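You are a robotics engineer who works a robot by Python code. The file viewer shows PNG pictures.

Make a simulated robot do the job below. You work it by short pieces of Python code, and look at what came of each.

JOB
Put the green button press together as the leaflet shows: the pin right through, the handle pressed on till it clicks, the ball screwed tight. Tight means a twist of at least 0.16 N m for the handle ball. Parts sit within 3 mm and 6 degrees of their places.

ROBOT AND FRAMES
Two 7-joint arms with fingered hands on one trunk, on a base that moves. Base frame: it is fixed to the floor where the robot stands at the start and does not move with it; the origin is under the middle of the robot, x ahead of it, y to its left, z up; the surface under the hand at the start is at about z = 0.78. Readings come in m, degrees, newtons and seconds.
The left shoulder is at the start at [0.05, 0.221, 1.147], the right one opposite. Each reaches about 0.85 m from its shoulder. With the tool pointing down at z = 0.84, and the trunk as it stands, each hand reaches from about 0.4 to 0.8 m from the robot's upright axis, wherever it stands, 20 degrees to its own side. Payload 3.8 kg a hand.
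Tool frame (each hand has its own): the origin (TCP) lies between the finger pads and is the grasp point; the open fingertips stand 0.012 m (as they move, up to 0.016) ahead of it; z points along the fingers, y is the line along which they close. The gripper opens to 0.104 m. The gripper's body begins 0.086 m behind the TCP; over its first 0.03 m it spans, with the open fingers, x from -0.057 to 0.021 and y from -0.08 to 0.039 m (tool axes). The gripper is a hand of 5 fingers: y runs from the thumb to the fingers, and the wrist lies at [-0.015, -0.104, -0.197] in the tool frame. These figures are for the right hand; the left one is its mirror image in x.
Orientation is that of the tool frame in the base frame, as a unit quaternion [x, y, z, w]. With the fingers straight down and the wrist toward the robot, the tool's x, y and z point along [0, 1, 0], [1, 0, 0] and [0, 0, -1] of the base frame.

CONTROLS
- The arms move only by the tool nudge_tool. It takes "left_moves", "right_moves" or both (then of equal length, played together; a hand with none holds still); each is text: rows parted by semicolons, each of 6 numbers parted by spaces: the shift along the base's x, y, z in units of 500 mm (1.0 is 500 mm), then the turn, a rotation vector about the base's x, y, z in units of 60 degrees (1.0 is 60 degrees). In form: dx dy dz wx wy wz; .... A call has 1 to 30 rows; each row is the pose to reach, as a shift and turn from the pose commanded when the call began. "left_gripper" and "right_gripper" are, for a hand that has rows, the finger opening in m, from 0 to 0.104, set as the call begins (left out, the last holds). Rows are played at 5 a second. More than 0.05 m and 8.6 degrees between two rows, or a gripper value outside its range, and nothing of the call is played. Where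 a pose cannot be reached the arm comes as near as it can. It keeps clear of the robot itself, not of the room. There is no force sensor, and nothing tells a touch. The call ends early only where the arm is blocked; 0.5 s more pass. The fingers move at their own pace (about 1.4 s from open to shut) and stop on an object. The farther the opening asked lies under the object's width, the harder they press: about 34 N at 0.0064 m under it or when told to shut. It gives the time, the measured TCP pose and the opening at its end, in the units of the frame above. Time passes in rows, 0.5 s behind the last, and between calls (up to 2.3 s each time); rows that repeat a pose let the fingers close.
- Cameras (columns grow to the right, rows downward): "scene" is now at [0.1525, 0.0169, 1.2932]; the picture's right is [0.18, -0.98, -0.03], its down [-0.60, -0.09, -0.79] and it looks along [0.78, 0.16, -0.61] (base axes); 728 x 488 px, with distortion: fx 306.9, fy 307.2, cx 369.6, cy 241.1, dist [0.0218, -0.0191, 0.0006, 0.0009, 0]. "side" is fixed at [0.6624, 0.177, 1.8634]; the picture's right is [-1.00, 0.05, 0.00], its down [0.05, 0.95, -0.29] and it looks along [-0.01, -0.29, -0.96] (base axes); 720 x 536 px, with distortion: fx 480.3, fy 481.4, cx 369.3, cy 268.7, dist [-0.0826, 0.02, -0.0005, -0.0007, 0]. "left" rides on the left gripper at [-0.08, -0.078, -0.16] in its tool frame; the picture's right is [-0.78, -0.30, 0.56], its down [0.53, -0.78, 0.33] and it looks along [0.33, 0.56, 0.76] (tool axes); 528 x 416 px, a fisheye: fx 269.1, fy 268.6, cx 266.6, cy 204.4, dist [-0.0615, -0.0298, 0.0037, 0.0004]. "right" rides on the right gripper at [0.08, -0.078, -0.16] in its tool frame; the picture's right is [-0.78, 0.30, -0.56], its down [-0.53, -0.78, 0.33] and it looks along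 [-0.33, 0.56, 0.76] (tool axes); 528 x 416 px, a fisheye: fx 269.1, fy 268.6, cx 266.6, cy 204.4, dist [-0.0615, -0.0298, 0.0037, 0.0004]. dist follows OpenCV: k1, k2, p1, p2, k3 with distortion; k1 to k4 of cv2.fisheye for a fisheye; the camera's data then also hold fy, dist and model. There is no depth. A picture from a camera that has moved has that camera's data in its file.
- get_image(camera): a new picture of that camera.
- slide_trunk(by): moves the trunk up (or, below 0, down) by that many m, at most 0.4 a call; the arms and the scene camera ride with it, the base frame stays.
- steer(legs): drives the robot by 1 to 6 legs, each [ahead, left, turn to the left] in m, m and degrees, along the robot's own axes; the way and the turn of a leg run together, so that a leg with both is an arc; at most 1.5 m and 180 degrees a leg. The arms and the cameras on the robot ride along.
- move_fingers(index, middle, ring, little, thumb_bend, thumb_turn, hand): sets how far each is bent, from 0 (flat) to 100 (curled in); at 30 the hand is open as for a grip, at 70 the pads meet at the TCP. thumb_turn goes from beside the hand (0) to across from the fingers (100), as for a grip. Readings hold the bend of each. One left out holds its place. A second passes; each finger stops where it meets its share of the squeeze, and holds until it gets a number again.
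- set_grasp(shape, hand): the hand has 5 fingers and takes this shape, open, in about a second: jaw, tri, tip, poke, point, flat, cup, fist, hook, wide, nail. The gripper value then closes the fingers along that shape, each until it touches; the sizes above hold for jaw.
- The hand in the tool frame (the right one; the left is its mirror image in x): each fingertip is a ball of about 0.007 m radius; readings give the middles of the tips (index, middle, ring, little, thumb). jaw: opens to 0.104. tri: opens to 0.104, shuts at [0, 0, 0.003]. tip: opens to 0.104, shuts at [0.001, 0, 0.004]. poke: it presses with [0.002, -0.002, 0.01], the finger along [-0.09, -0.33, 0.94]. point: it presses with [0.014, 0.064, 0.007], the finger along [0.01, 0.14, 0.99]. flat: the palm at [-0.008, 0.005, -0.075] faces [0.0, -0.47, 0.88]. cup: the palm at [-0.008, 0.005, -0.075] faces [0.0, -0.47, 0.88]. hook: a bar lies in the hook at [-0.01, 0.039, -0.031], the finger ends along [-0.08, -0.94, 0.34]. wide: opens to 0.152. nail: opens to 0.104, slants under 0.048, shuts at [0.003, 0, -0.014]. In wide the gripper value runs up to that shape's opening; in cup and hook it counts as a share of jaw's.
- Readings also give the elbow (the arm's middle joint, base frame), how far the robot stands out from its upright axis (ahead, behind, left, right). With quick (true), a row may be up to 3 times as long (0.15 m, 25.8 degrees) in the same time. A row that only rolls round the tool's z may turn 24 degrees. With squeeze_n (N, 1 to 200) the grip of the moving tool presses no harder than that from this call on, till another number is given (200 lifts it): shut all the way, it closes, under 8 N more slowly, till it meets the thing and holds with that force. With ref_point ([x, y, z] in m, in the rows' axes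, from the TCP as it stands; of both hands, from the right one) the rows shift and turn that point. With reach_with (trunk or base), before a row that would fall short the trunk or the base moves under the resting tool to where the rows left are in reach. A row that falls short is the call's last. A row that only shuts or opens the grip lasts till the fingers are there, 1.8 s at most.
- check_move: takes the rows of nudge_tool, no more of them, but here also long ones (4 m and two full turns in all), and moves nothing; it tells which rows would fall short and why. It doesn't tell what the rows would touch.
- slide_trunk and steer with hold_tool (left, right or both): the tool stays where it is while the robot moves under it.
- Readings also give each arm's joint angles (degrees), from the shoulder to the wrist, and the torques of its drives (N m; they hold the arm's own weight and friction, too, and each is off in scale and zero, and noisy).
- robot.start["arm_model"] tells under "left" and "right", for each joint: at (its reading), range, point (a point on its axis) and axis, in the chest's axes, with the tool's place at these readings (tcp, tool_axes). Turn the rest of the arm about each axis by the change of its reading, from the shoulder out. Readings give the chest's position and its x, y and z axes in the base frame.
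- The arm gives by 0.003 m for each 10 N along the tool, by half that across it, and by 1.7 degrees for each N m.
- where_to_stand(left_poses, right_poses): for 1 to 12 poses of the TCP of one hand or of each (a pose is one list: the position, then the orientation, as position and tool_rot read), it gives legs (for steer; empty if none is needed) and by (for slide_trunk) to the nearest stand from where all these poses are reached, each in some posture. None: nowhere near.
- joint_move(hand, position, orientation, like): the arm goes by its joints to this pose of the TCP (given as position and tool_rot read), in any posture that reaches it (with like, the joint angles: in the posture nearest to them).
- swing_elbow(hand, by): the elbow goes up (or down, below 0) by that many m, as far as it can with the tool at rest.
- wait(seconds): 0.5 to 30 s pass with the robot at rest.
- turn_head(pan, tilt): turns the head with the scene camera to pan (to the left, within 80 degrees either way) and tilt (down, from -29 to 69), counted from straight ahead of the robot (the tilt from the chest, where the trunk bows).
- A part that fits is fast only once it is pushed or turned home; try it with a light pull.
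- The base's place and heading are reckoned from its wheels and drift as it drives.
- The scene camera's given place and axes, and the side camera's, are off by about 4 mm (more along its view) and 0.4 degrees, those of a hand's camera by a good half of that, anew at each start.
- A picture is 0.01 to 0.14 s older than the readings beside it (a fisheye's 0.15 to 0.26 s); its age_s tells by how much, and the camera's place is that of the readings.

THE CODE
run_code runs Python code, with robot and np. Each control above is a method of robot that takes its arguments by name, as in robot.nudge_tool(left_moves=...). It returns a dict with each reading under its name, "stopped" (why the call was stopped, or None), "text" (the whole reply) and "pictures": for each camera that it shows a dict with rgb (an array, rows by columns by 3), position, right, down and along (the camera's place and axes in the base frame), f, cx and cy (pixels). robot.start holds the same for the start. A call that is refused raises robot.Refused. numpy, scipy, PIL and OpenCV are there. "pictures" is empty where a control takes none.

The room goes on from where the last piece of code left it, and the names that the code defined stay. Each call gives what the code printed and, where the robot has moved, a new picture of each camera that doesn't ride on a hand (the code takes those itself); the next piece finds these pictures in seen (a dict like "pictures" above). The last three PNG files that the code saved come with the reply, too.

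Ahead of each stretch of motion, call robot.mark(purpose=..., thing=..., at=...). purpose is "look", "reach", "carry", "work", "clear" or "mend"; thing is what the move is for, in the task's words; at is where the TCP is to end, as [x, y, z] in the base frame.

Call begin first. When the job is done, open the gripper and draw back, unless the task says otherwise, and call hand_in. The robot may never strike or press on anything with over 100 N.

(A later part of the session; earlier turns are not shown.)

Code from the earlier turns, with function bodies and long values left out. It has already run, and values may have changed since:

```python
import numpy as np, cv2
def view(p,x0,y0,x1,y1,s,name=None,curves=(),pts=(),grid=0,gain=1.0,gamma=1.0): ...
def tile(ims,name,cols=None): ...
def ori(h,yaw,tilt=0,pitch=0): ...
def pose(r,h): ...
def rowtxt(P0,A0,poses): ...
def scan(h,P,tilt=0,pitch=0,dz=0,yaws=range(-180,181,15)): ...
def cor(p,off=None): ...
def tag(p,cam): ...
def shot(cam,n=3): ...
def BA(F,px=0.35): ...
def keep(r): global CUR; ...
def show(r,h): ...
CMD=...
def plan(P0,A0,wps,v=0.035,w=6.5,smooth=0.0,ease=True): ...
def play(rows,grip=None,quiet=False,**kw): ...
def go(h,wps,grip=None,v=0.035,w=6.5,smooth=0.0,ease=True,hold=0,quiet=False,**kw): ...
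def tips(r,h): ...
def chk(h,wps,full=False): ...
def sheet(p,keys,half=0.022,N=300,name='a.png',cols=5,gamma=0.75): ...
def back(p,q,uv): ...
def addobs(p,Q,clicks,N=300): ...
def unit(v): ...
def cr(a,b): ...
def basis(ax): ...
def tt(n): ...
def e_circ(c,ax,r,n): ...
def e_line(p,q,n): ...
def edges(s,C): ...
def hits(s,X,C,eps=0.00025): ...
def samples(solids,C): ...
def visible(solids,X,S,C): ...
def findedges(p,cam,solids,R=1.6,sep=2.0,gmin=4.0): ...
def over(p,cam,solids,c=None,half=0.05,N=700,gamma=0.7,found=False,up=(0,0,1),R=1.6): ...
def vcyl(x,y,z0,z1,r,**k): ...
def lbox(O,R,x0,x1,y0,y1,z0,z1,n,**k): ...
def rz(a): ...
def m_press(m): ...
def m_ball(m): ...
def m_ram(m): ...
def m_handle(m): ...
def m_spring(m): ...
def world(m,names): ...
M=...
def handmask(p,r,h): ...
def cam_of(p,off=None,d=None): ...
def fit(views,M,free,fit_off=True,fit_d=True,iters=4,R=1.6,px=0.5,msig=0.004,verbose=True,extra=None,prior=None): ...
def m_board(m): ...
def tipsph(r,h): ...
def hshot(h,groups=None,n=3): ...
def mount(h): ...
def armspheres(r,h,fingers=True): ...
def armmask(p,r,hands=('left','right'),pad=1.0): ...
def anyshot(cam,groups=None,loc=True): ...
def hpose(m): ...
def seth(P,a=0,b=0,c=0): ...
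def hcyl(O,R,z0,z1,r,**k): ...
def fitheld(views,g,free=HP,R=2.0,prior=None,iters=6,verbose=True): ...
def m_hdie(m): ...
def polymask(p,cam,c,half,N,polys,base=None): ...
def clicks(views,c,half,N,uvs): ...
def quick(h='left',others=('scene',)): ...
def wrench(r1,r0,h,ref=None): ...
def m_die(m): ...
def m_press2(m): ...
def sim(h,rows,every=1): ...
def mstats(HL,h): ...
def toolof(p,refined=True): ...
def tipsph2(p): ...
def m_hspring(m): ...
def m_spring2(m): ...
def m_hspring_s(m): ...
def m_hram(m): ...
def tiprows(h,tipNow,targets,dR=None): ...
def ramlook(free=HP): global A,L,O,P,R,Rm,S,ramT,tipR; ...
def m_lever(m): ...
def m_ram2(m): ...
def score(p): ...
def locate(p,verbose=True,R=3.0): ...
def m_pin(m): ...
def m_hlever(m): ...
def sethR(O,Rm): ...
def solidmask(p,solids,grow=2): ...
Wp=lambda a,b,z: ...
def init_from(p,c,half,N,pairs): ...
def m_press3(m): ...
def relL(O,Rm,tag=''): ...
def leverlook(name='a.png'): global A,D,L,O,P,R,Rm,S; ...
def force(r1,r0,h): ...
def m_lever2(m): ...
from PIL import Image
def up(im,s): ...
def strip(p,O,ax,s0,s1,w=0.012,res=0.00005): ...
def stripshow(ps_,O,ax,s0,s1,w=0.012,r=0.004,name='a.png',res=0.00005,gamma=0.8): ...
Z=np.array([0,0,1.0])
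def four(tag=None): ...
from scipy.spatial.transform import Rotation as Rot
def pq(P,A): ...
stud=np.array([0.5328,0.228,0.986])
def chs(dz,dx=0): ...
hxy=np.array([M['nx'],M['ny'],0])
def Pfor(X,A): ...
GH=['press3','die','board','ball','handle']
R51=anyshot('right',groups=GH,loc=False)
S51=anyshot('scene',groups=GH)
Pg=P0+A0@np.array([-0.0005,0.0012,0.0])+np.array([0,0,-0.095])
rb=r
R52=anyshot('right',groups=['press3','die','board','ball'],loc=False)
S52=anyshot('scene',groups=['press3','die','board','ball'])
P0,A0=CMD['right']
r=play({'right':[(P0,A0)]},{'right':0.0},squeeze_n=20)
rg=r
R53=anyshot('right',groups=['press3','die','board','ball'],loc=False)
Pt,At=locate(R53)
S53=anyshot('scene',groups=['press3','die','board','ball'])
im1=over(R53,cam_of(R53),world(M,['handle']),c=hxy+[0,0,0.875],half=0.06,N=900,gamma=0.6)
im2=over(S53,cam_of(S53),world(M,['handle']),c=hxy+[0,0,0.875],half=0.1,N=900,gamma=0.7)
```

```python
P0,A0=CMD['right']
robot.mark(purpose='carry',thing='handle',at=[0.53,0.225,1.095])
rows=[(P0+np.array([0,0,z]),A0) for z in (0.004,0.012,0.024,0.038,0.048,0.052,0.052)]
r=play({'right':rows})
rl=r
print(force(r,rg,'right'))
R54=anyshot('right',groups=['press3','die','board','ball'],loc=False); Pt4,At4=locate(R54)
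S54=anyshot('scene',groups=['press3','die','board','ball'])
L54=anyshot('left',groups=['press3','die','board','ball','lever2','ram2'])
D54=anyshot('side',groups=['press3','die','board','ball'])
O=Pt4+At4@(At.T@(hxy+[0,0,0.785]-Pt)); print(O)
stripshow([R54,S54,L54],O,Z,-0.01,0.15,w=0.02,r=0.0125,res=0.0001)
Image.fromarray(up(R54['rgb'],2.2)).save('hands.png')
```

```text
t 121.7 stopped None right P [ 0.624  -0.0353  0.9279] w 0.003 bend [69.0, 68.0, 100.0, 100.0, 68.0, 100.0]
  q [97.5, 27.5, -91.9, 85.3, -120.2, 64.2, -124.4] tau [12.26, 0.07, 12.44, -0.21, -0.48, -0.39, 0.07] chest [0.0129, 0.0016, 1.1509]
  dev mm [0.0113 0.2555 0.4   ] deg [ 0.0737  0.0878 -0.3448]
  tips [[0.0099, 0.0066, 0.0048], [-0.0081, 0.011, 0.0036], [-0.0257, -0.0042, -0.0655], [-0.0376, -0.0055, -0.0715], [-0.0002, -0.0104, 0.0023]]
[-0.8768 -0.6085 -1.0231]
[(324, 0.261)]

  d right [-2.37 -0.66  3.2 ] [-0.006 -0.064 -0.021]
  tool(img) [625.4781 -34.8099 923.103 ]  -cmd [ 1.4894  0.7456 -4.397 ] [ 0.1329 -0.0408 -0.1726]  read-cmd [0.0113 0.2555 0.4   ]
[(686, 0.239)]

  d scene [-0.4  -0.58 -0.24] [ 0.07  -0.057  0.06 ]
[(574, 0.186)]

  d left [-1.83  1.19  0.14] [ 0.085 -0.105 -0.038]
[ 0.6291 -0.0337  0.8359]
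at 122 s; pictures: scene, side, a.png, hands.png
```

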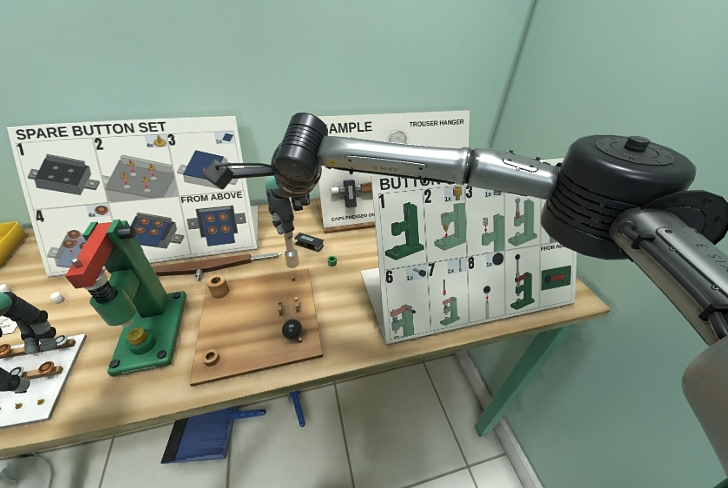

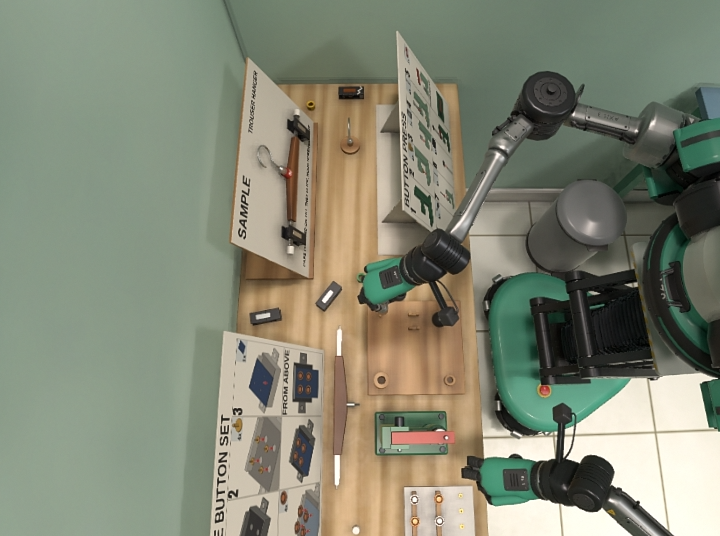

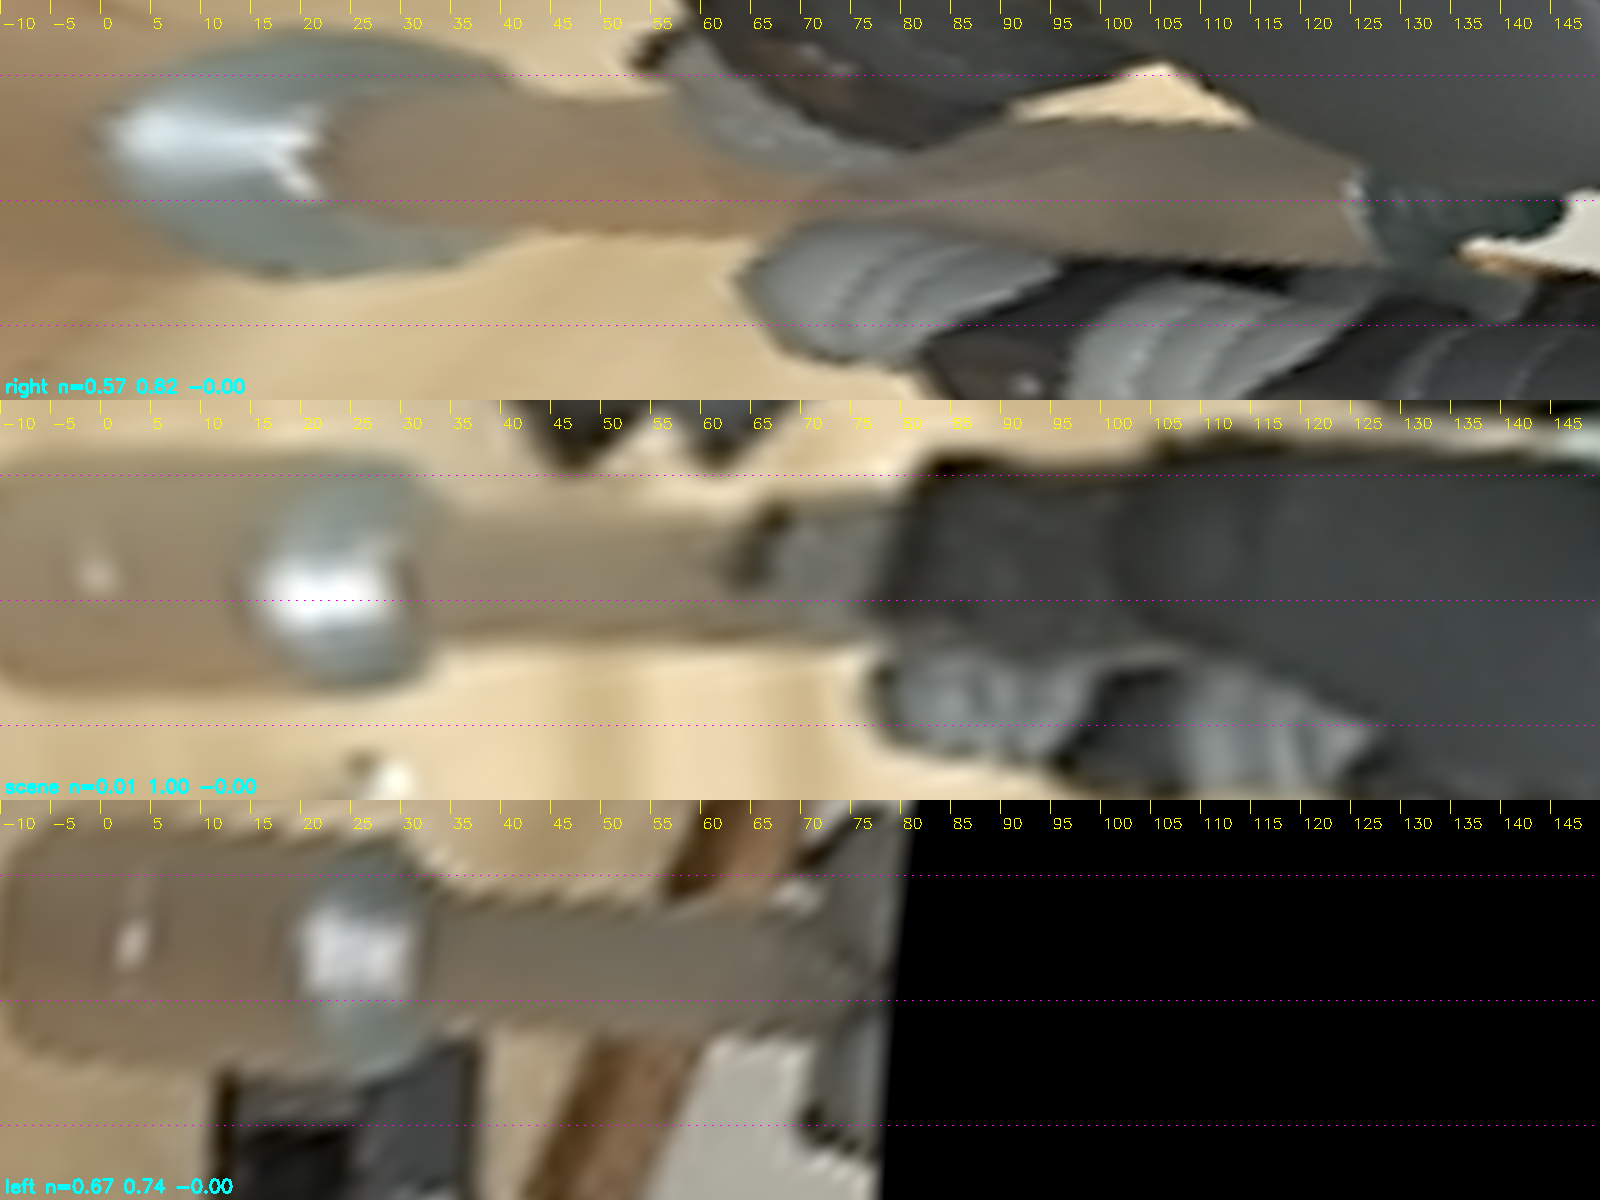

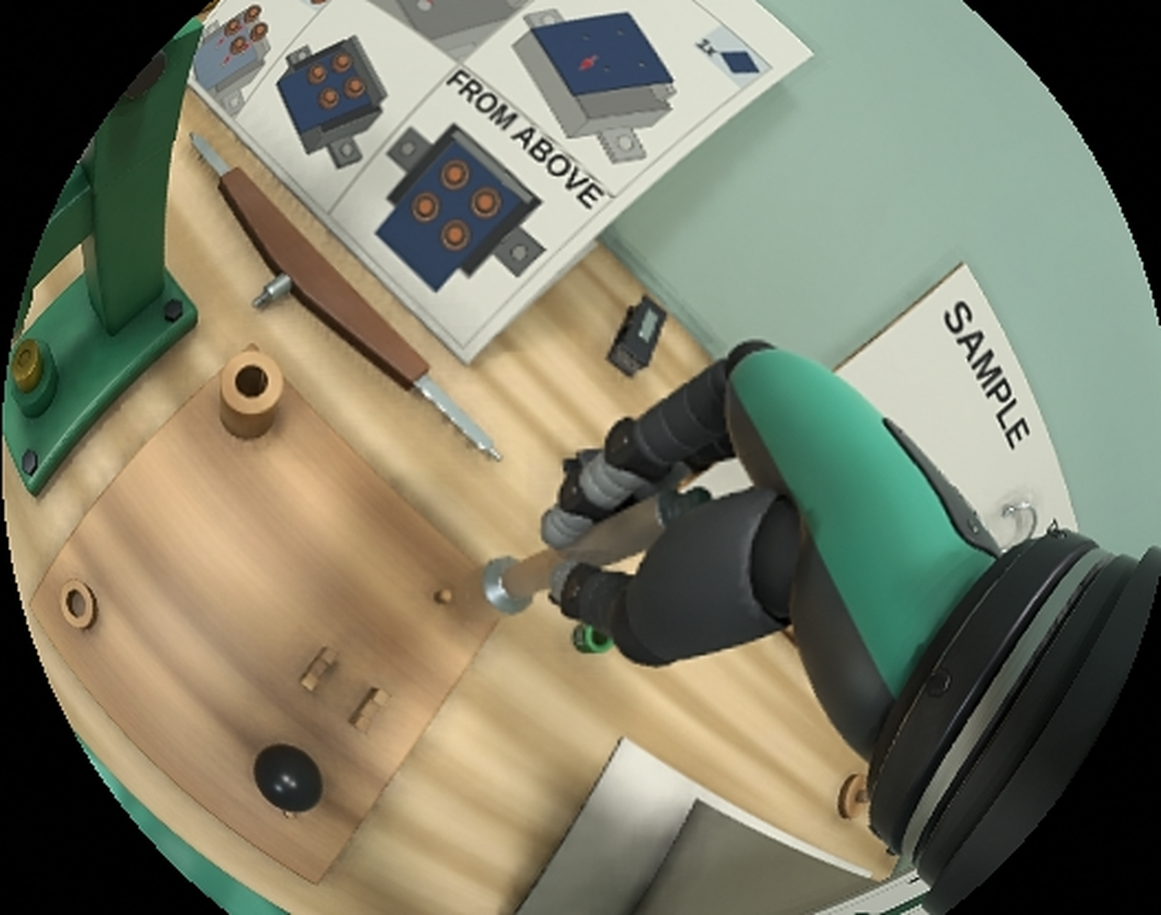

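```python
Ob=O+np.array([-0.0056,-0.0025,0]); ub=np.array([0.07,0.0,1]); ub/=np.linalg.norm(ub)
Ot=At4.T@(Ob-Pt4); ut=At4.T@ub
print('socket in tool',Ot*1000,'axis',ut)
def align(A,ut,target=Z):
    v=A@ut; ax=np.cross(v,target); s=np.linalg.norm(ax)
    return Rot.from_rotvec(ax/s*np.arctan2(s,v@target)).as_matrix()@A if s>1e-9 else A
As=align(ori('right',27,0),ut)
offR=np.array([0.002,0.002,-0.0045])
Ps=stud+np.array([0,0,0.012+0.012])-As@Ot-offR
print(Ps)
P0,A0=CMD['right']
wps=[(np.array([0.605,0.02,1.03]),align(ori('right',14,0),ut)),(np.array([0.56,0.13,1.112]),align(ori('right',22,0),ut)),(Ps+np.array([0.004,-0.02,0.012]),As),(Ps,As)]
rows=plan(P0,A0,wps,v=0.028,smooth=1.0); print(len(rows))
chk('right',wps); sim('right',rows,2)
print([ (k,v) for k,v in world(M,['lever2'])[1].items()] if isinstance(world(M,['lever2'])[1],dict) else world(M,['lever2'])[1])
```

```text
socket in tool [-1.2636 -2.2848 87.2095] axis [-0.0098  0.0699 -0.9975]
[0.5264 0.2262 1.1016]
16
every row is in reach
[ 0.6219 -0.0295  0.9386] [  98.   27.  -92.   86. -120.   65. -124.] 0.0 [ 0.325 -0.328  1.145]
[ 0.6136 -0.0053  0.983 ] [ 102.   25.  -90.   88. -118.   68. -124.] 0.0 [ 0.328 -0.318  1.165]
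[0.604  0.0216 1.0247] [ 106.   22.  -89.   87. -116.   70. -125.] 0.0 [ 0.331 -0.304  1.184]
[0.5898 0.0571 1.0574] [ 109.   18.  -87.   85. -113.   72. -125.] 0.0 [ 0.334 -0.28   1.202]
[0.5739 0.0961 1.0863] [ 112.   12.  -86.   82. -110.   74. -127.] 0.0 [ 0.335 -0.251  1.218]
[0.5572 0.1376 1.1077] [ 115.    6.  -84.   77. -108.   75. -128.] 0.0 [ 0.333 -0.219  1.23 ]
[0.5396 0.1838 1.1115] [ 116.   -2.  -84.   71. -107.   74. -129.] 0.0 [ 0.329 -0.182  1.235]
[0.528  0.2205 1.1035] [ 116.   -8.  -85.   66. -107.   73. -129.] 0.0 [ 0.323 -0.151  1.234]
[0.5264 0.2262 1.1016] [ 116.   -9.  -85.   65. -106.   72. -128.] 0.0 [ 0.322 -0.146  1.234]
[('k', 'cyl'), ('a', array([0.5329, 0.2284, 0.9858])), ('b', array([0.5329, 0.2284, 0.9948])), ('r', 0.004), ('use', 's'), ('m', 3), ('n', 8)]
at 122 s; pictures: scene, side
```

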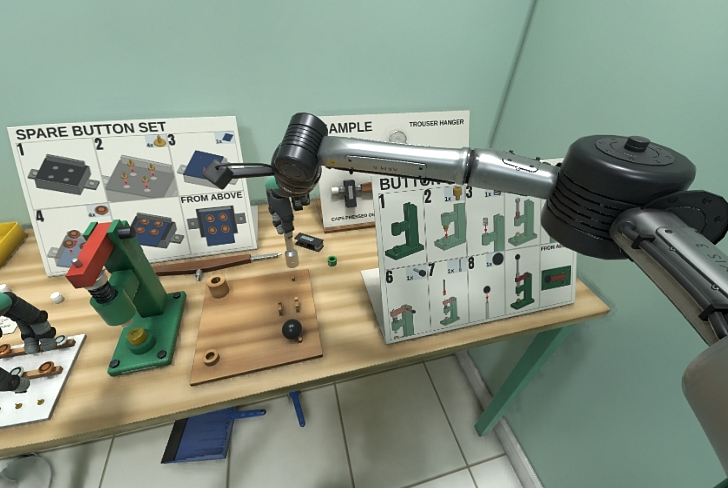

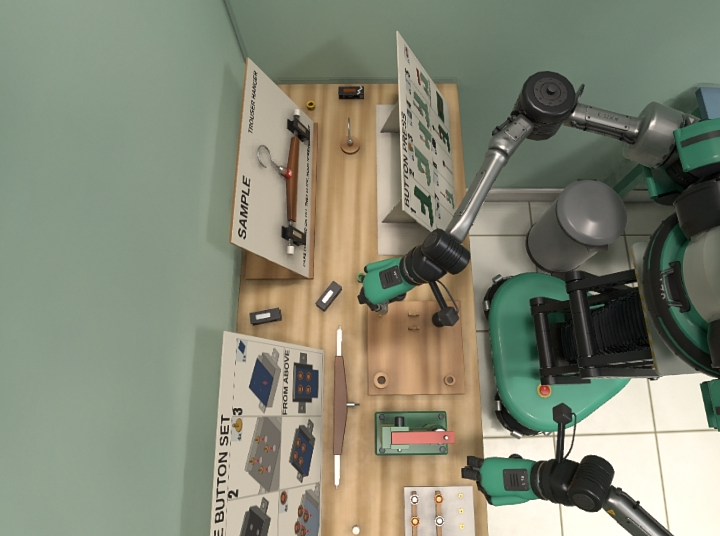

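```python
robot.mark(purpose='carry',thing='handle',at=list(map(float,Ps)))
r=go('right',wps,v=0.026,smooth=1.0,hold=1)
r55=r
G=['press3','die','board','lever2','ram2']
V55=four()
stud=np.array([0.5329,0.2284,0.9858])
stripshow(V55[:3],stud,Z,-0.01,0.16,w=0.02,r=0.0125,res=0.0001)
Image.fromarray(np.hstack([up(V55[0]['rgb'],1.8),up(V55[1]['rgb'],1.8)])).save('hands.png')
```

```text
t 125.6 stopped None right P [0.526  0.227  1.1036] w 0.0027 bend [70.0, 68.0, 100.0, 100.0, 68.0, 100.0]
  q [117.5, -9.4, -87.9, 64.2, -103.5, 70.5, -128.4] tau [10.94, 4.36, 10.76, -2.83, -0.66, -0.47, 0.07] chest [0.0118, 0.0007, 1.1546]
  dev mm [-0.439   0.8477  1.9606] deg [ 0.0245  0.3161 -0.0829]
  tips [[0.0088, 0.0058, 0.0044], [-0.0084, 0.0104, 0.0035], [-0.0257, -0.0042, -0.0655], [-0.0376, -0.0055, -0.0715], [-0.0005, -0.0087, 0.0016]]
[(247, 0.238)]

  d right [-1.52 -1.56  0.63] [ 0.001  0.026 -0.023]
  tool(img) [ 528.3662  228.3704 1101.3228]  -cmd [ 1.9273  2.2181 -0.3166] [ 0.0838  0.203  -0.0026]  read-cmd [-0.439   0.8477  1.9606]
[(478, 0.177)]

  d left [-1.76  1.23  0.13] [ 0.094 -0.125 -0.046]
[(680, 0.197)]

  d scene [-0.25 -0.65 -0.63] [ 0.095 -0.061  0.021]
at 126 s; pictures: scene, side, a.png, hands.png
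```

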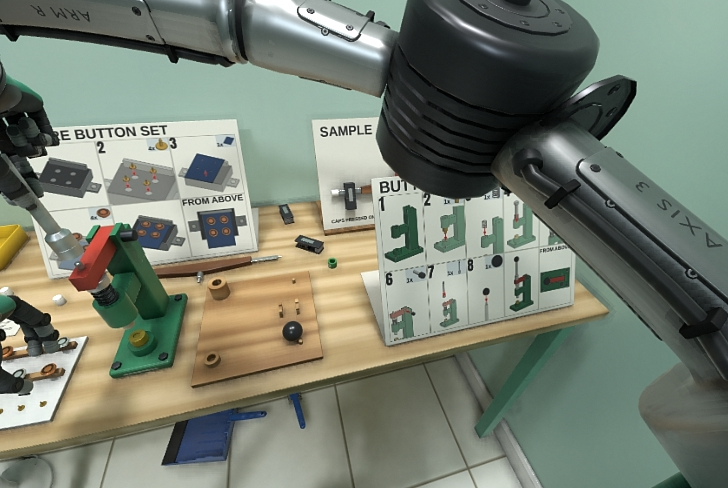

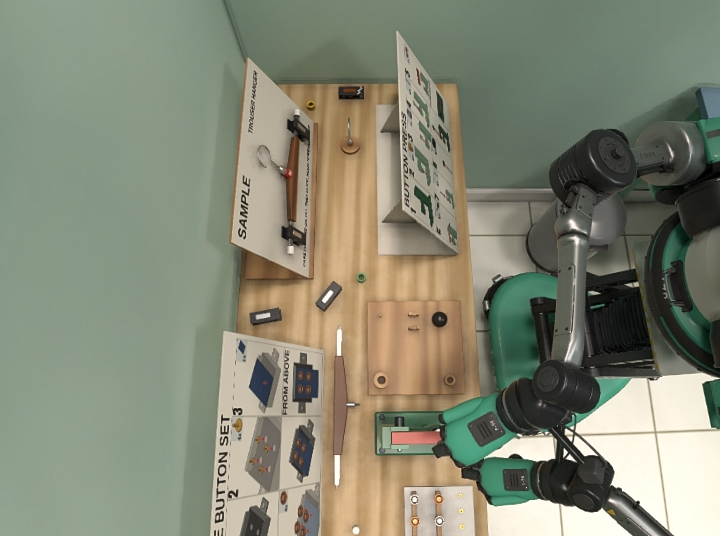

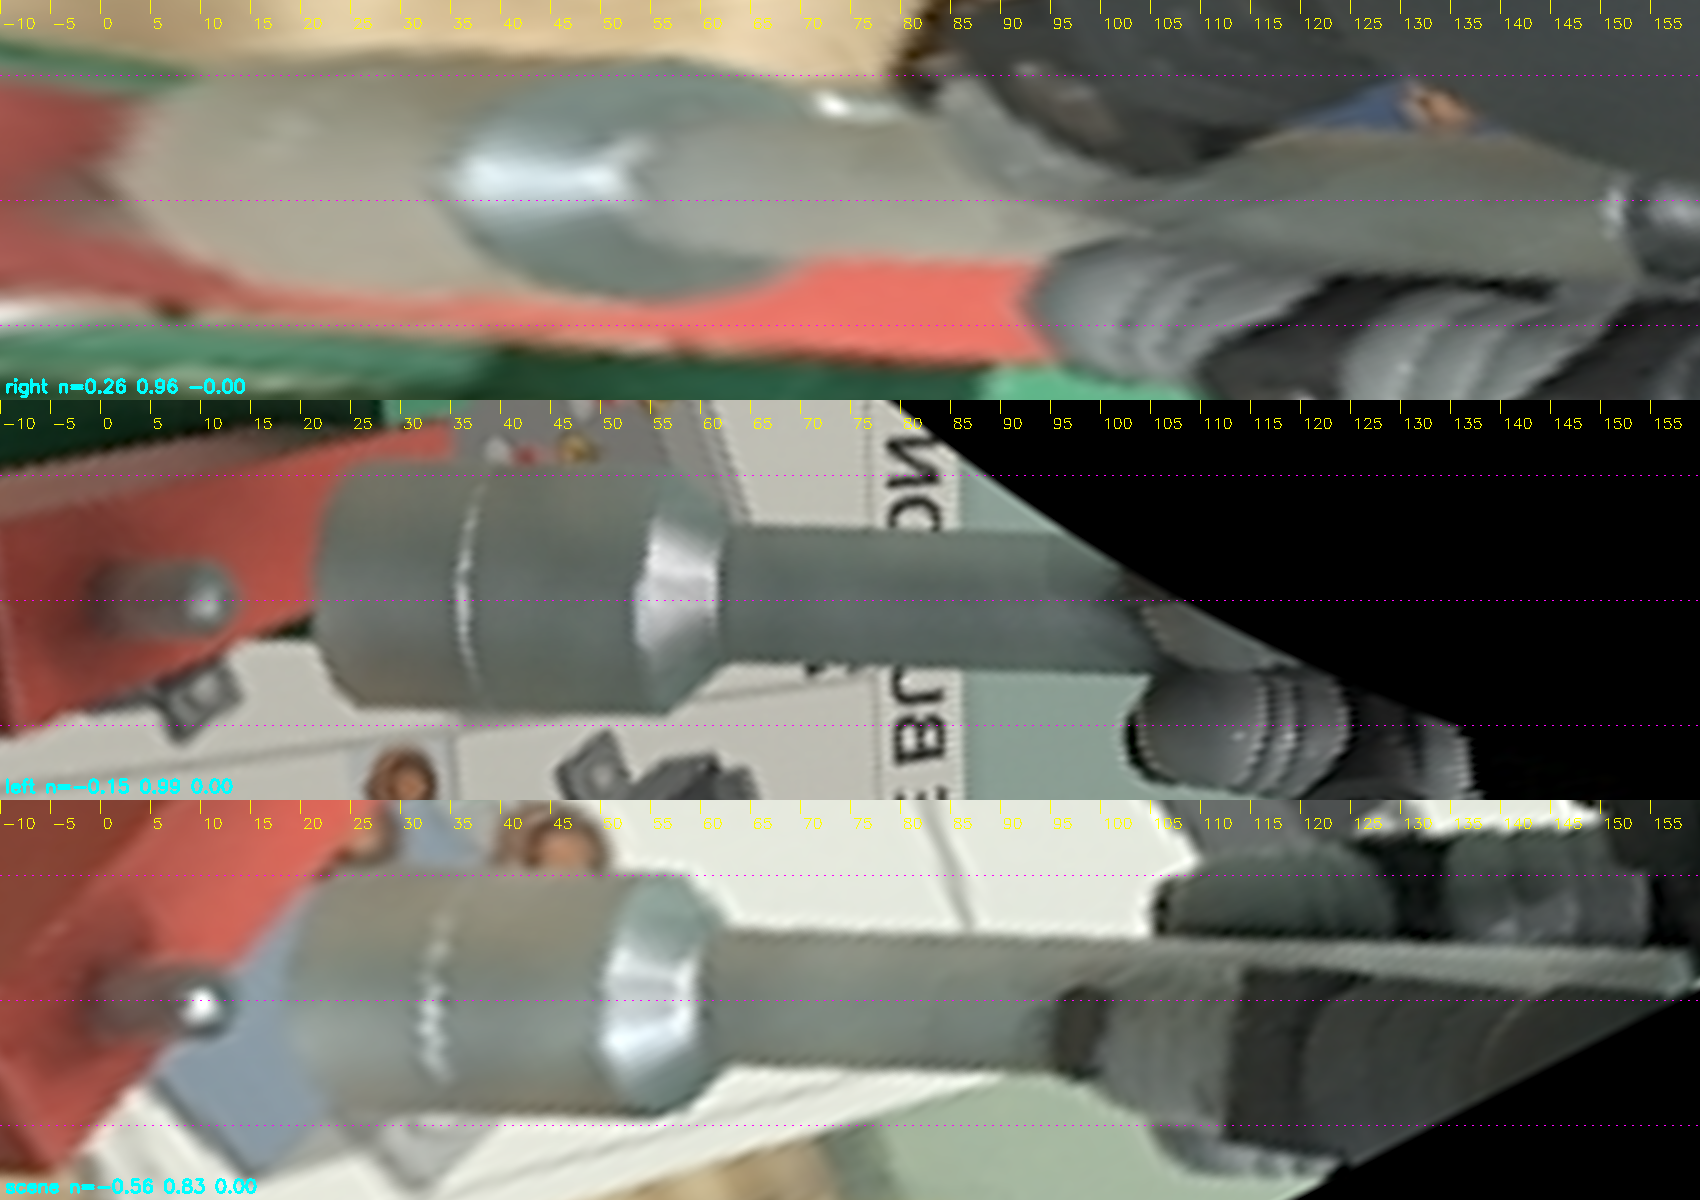

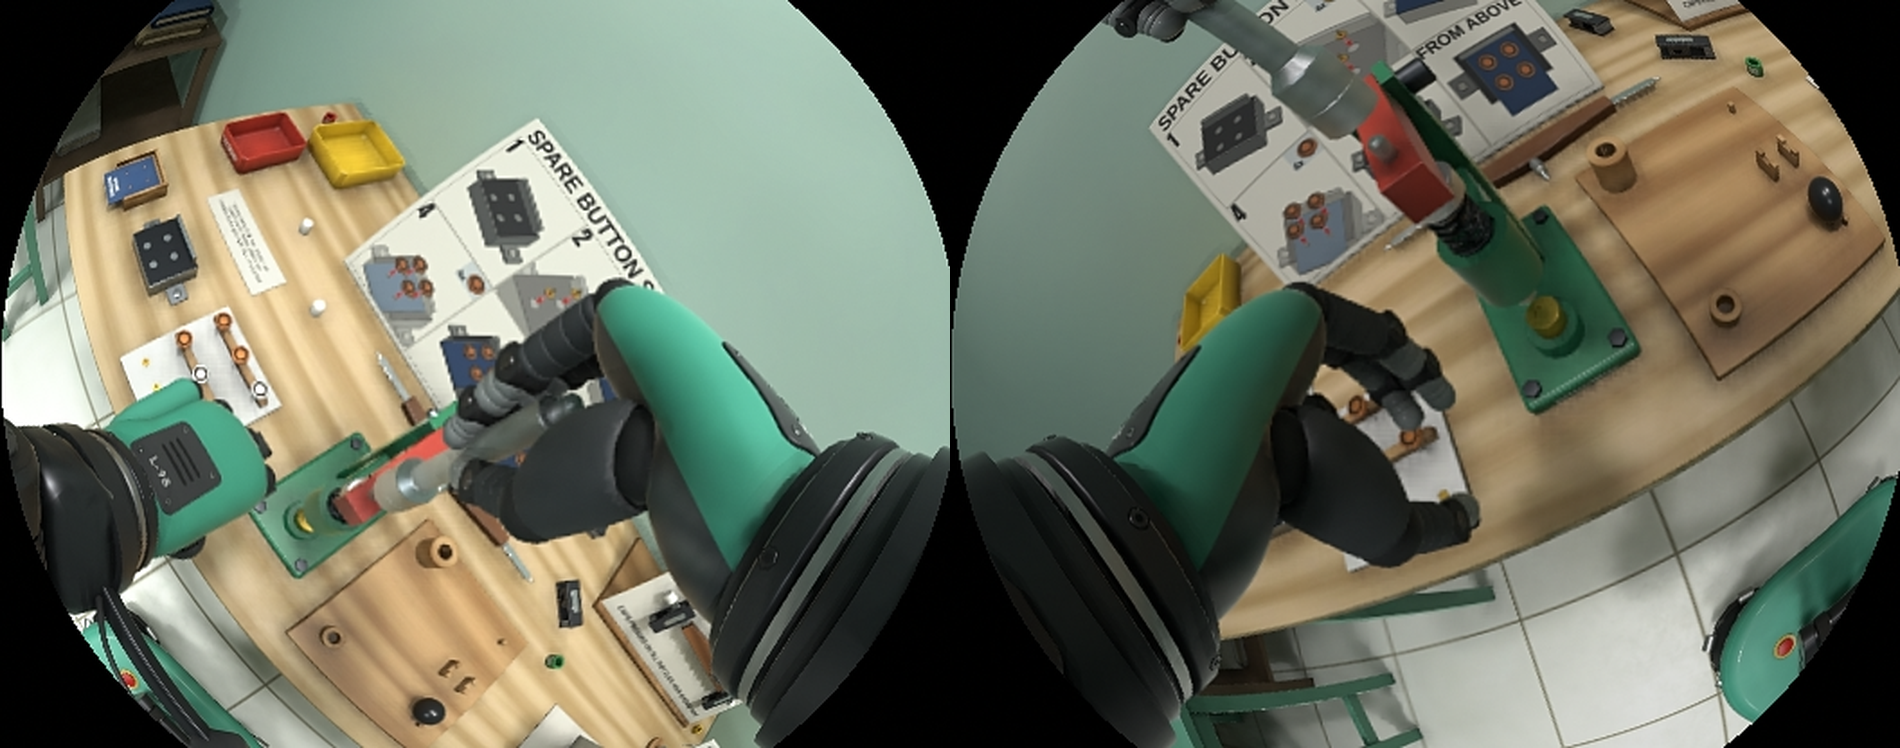

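```python
now=stud+np.array([-0.0011,-0.002,0.0273])
tg=stud+np.array([0,0,0.0155])
T=[now+(tg-now)*f for f in (0.35,0.7,0.92,1.0)]
rows=tiprows('right',now,T,dR=np.array([1.7,0,0]))
rows=rows+[rows[-1]]
robot.mark(purpose='carry',thing='handle',at=list(map(float,rows[-1][0])))
r=play({'right':rows}); r56=r
V56=four()
stripshow(V56[:3],stud,Z,-0.012,0.08,w=0.015,r=0.0123,res=0.00005)
```

```text
t 126.8 stopped None right P [0.5274 0.2256 1.0906] w 0.0027 bend [70.0, 66.0, 100.0, 100.0, 68.0, 100.0]
  q [116.1, -7.4, -88.8, 67.6, -105.2, 68.2, -125.7] tau [11.12, 3.7, 10.52, -3.01, -0.67, -0.41, 0.04] chest [0.0116, 0.0006, 1.1546]
  dev mm [-0.139   0.0742  0.8069] deg [ 0.0542  0.0631 -0.0871]
  tips [[0.0093, 0.0051, 0.0041], [-0.0064, 0.0111, 0.0032], [-0.0257, -0.0042, -0.0655], [-0.0376, -0.0055, -0.0715], [0.0004, -0.0096, 0.0019]]
[(259, 0.265)]

  d right [ 0.09 -2.5   2.01] [-0.029  0.03  -0.059]
  tool(img) [ 530.7981  226.9082 1089.3387]  -cmd [ 3.2591  1.3824 -0.4544] [ 0.161  -0.1437  0.0027]  read-cmd [-0.139   0.0742  0.8069]
[(471, 0.182)]

  d left [-1.9   1.05  0.19] [ 0.099 -0.11  -0.032]
[(672, 0.215)]

  d scene [-0.23 -0.63 -0.35] [ 0.091 -0.054  0.025]
at 127 s; pictures: scene, side, a.png
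```

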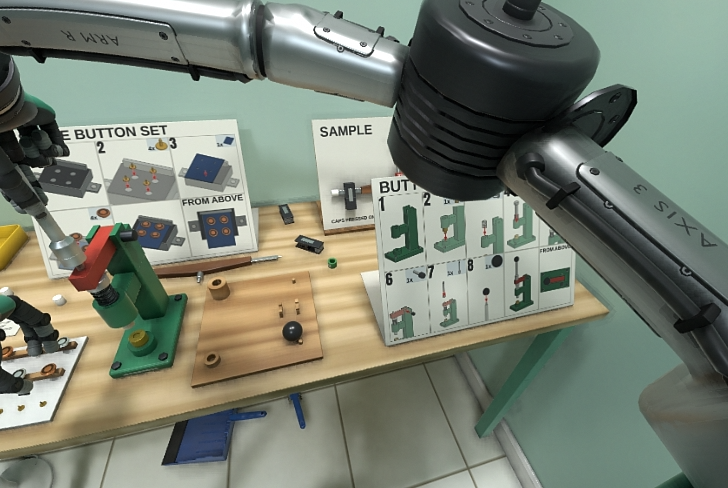

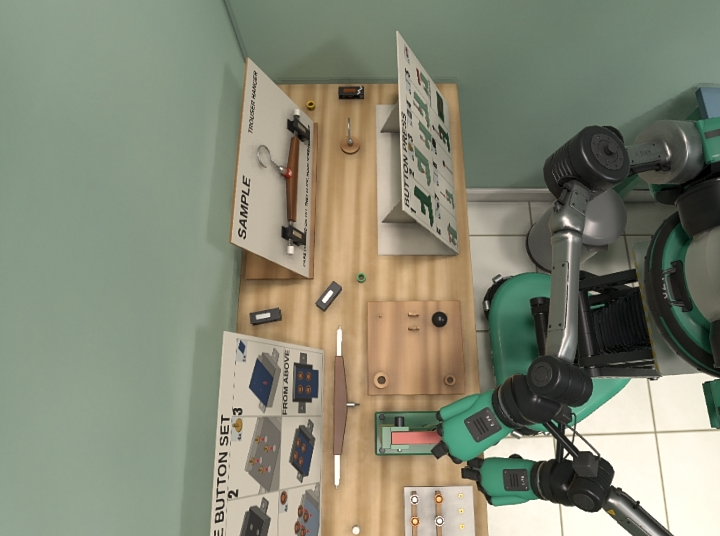

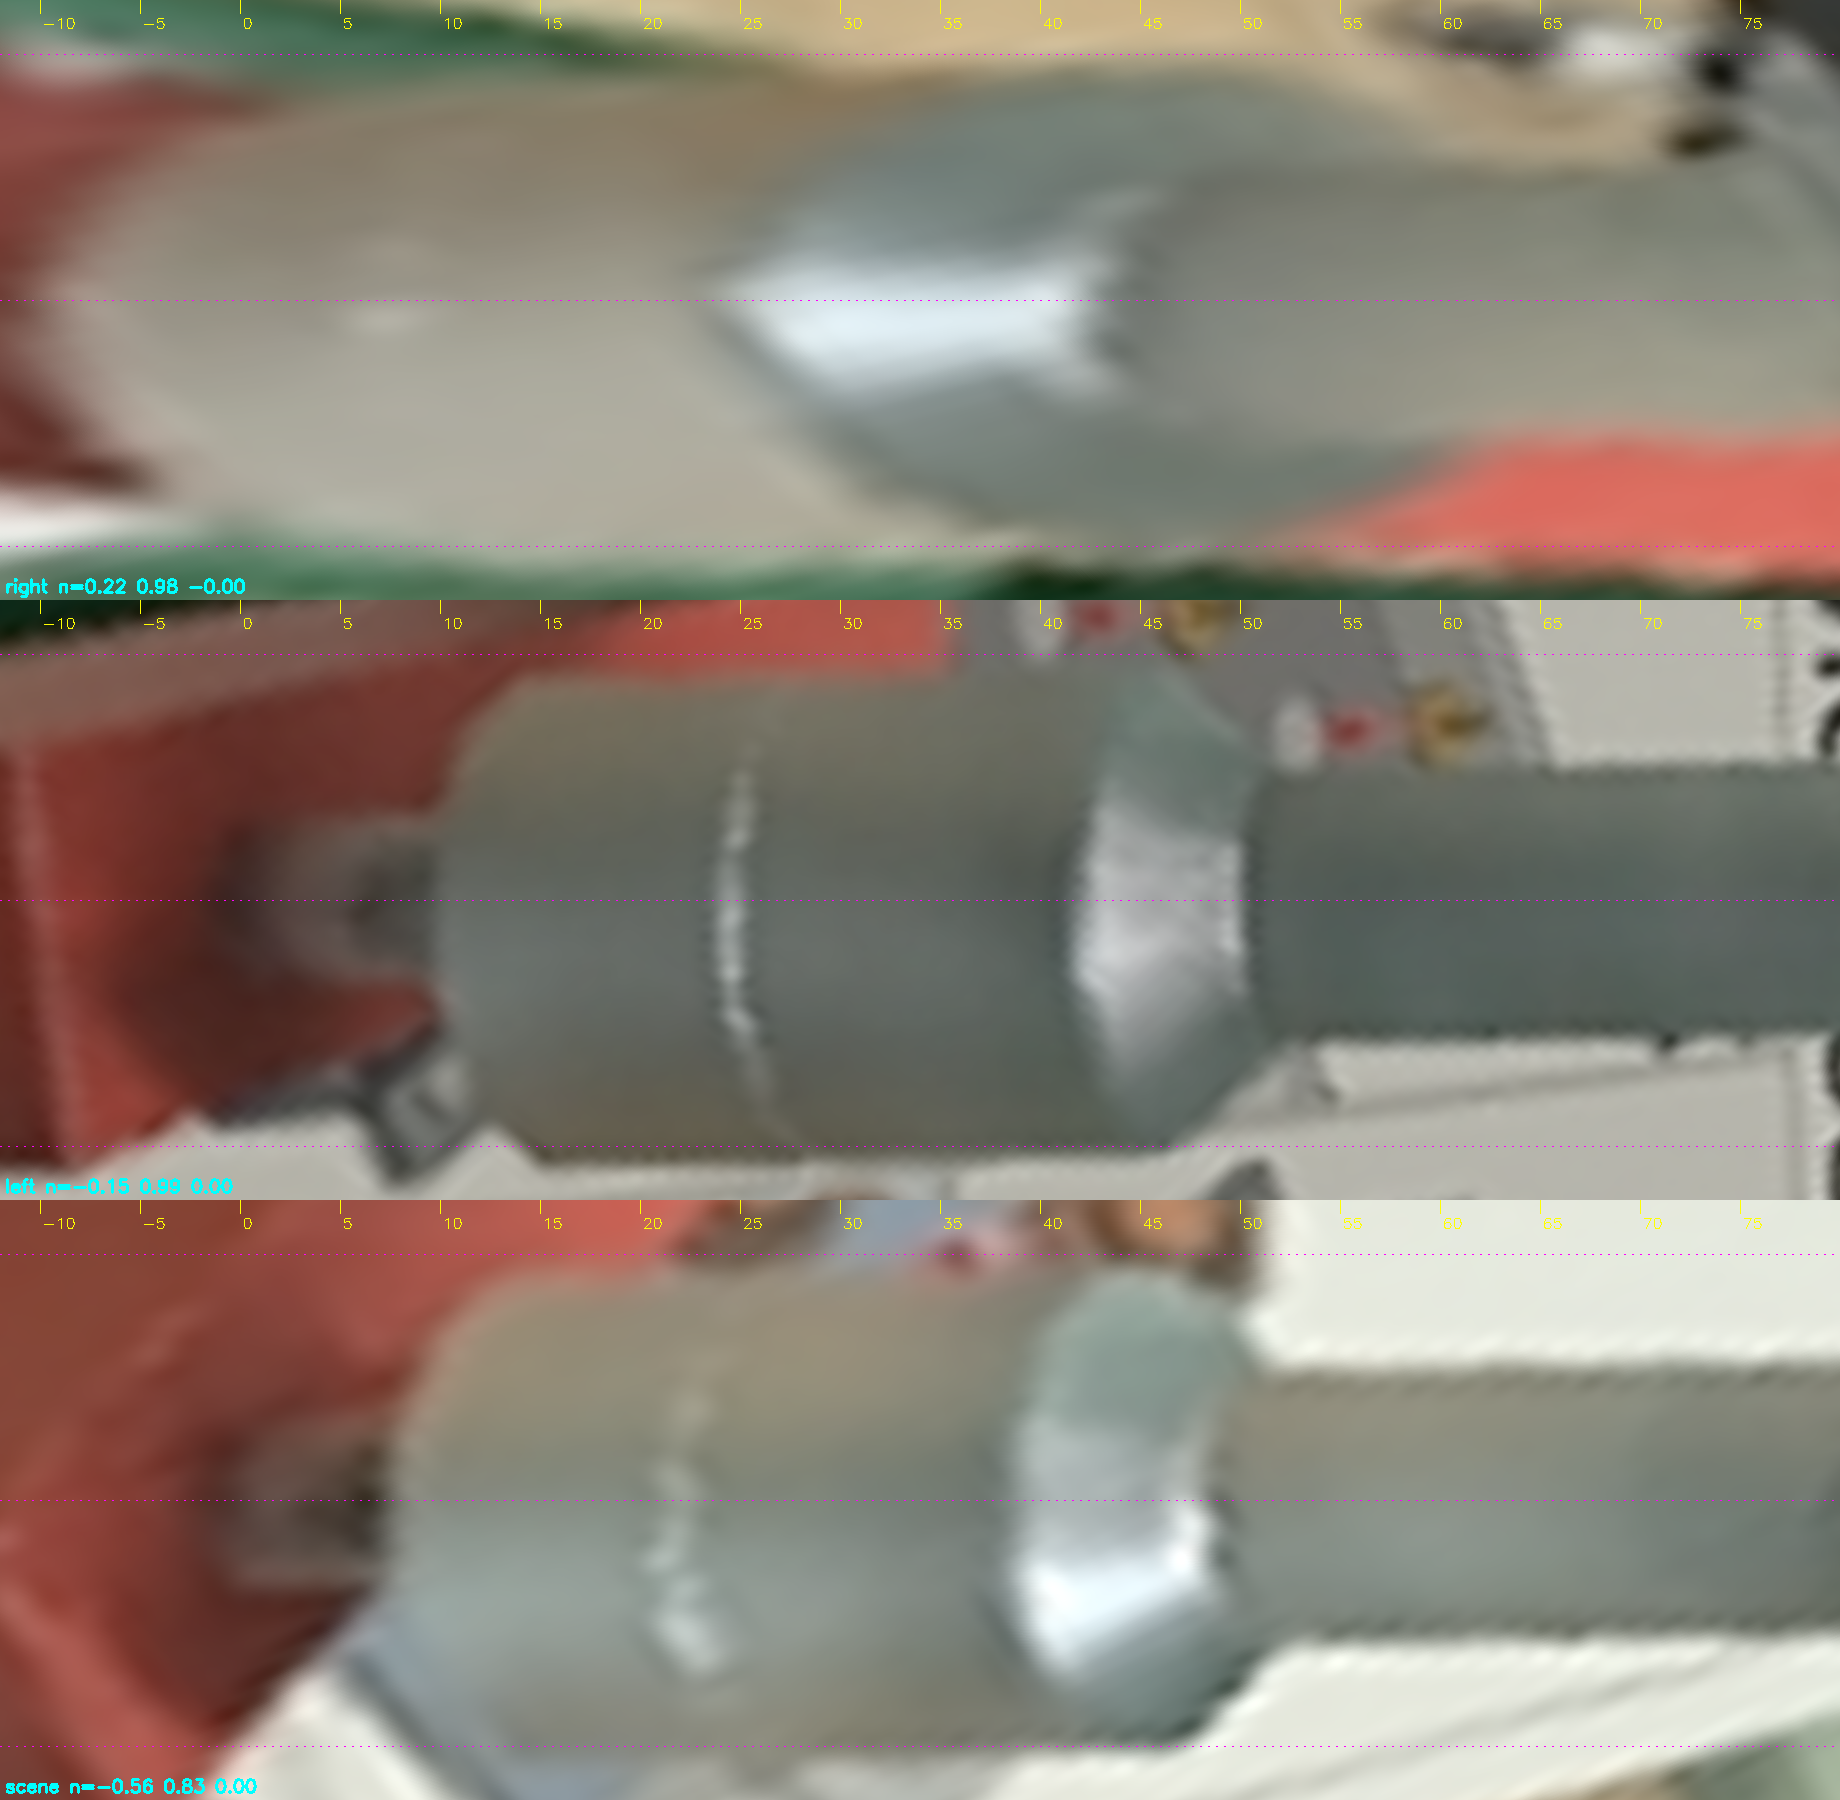

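```python
now=stud+np.array([0.0002,0.0011,0.0155])
T=[now+np.array([-0.0001,-0.0009,-z]) for z in (0.0008,0.002,0.0035,0.005,0.007,0.0085)]
rows=tiprows('right',now,T[:1],dR=np.array([-0.7,0,0]))
rows=rows+[(rows[0][0]+(t-T[0]),rows[0][1]) for t in T[1:]]
robot.mark(purpose='work',thing='handle',at=list(map(float,rows[0][0]+np.array([0,0,-0.015]))))
r=play({'right':rows}); r57=r
print(force(r57,r56,'right'))
V57=four()
stripshow(V57[:3],stud,Z,-0.02,0.07,w=0.015,r=0.0123,res=0.00005)
```

```text
t 128.5 stopped None right P [0.5267 0.2268 1.0823] w 0.0042 bend [72.0, 68.0, 100.0, 100.0, 68.0, 100.0]
  q [115.7, -7.8, -89.4, 67.4, -105.4, 68.2, -125.6] tau [10.98, 3.31, 10.8, -3.57, -0.66, -0.34, 0.08] chest [0.0116, 0.0006, 1.1546]
  dev mm [-0.739   1.0928  0.965 ] deg [ 0.2397  0.1087 -0.0437]
  tips [[0.0081, 0.0007, 0.003], [-0.0119, 0.0108, 0.0033], [-0.0257, -0.0042, -0.0655], [-0.0376, -0.0055, -0.0715], [0.002, -0.0064, 0.0015]]
[-0.0598  0.0069  0.0295]
[(247, 0.31)]

  d right [-0.12 -1.98  0.2 ] [ 0.058  0.148 -0.051]
  tool(img) [ 530.128   227.7861 1081.7783]  -cmd [2.6891 2.0789 0.4432] [ 0.4002  0.1689 -0.044 ]  read-cmd [-0.739   1.0928  0.965 ]
[(456, 0.286)]

  d left [-1.66  0.62  0.06] [ 0.163 -0.05  -0.063]
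[(670, 0.224)]

  d scene [-0.18  0.15  0.25] [ 0.043 -0.022 -0.   ]
at 128 s; pictures: scene, side, a.png
```

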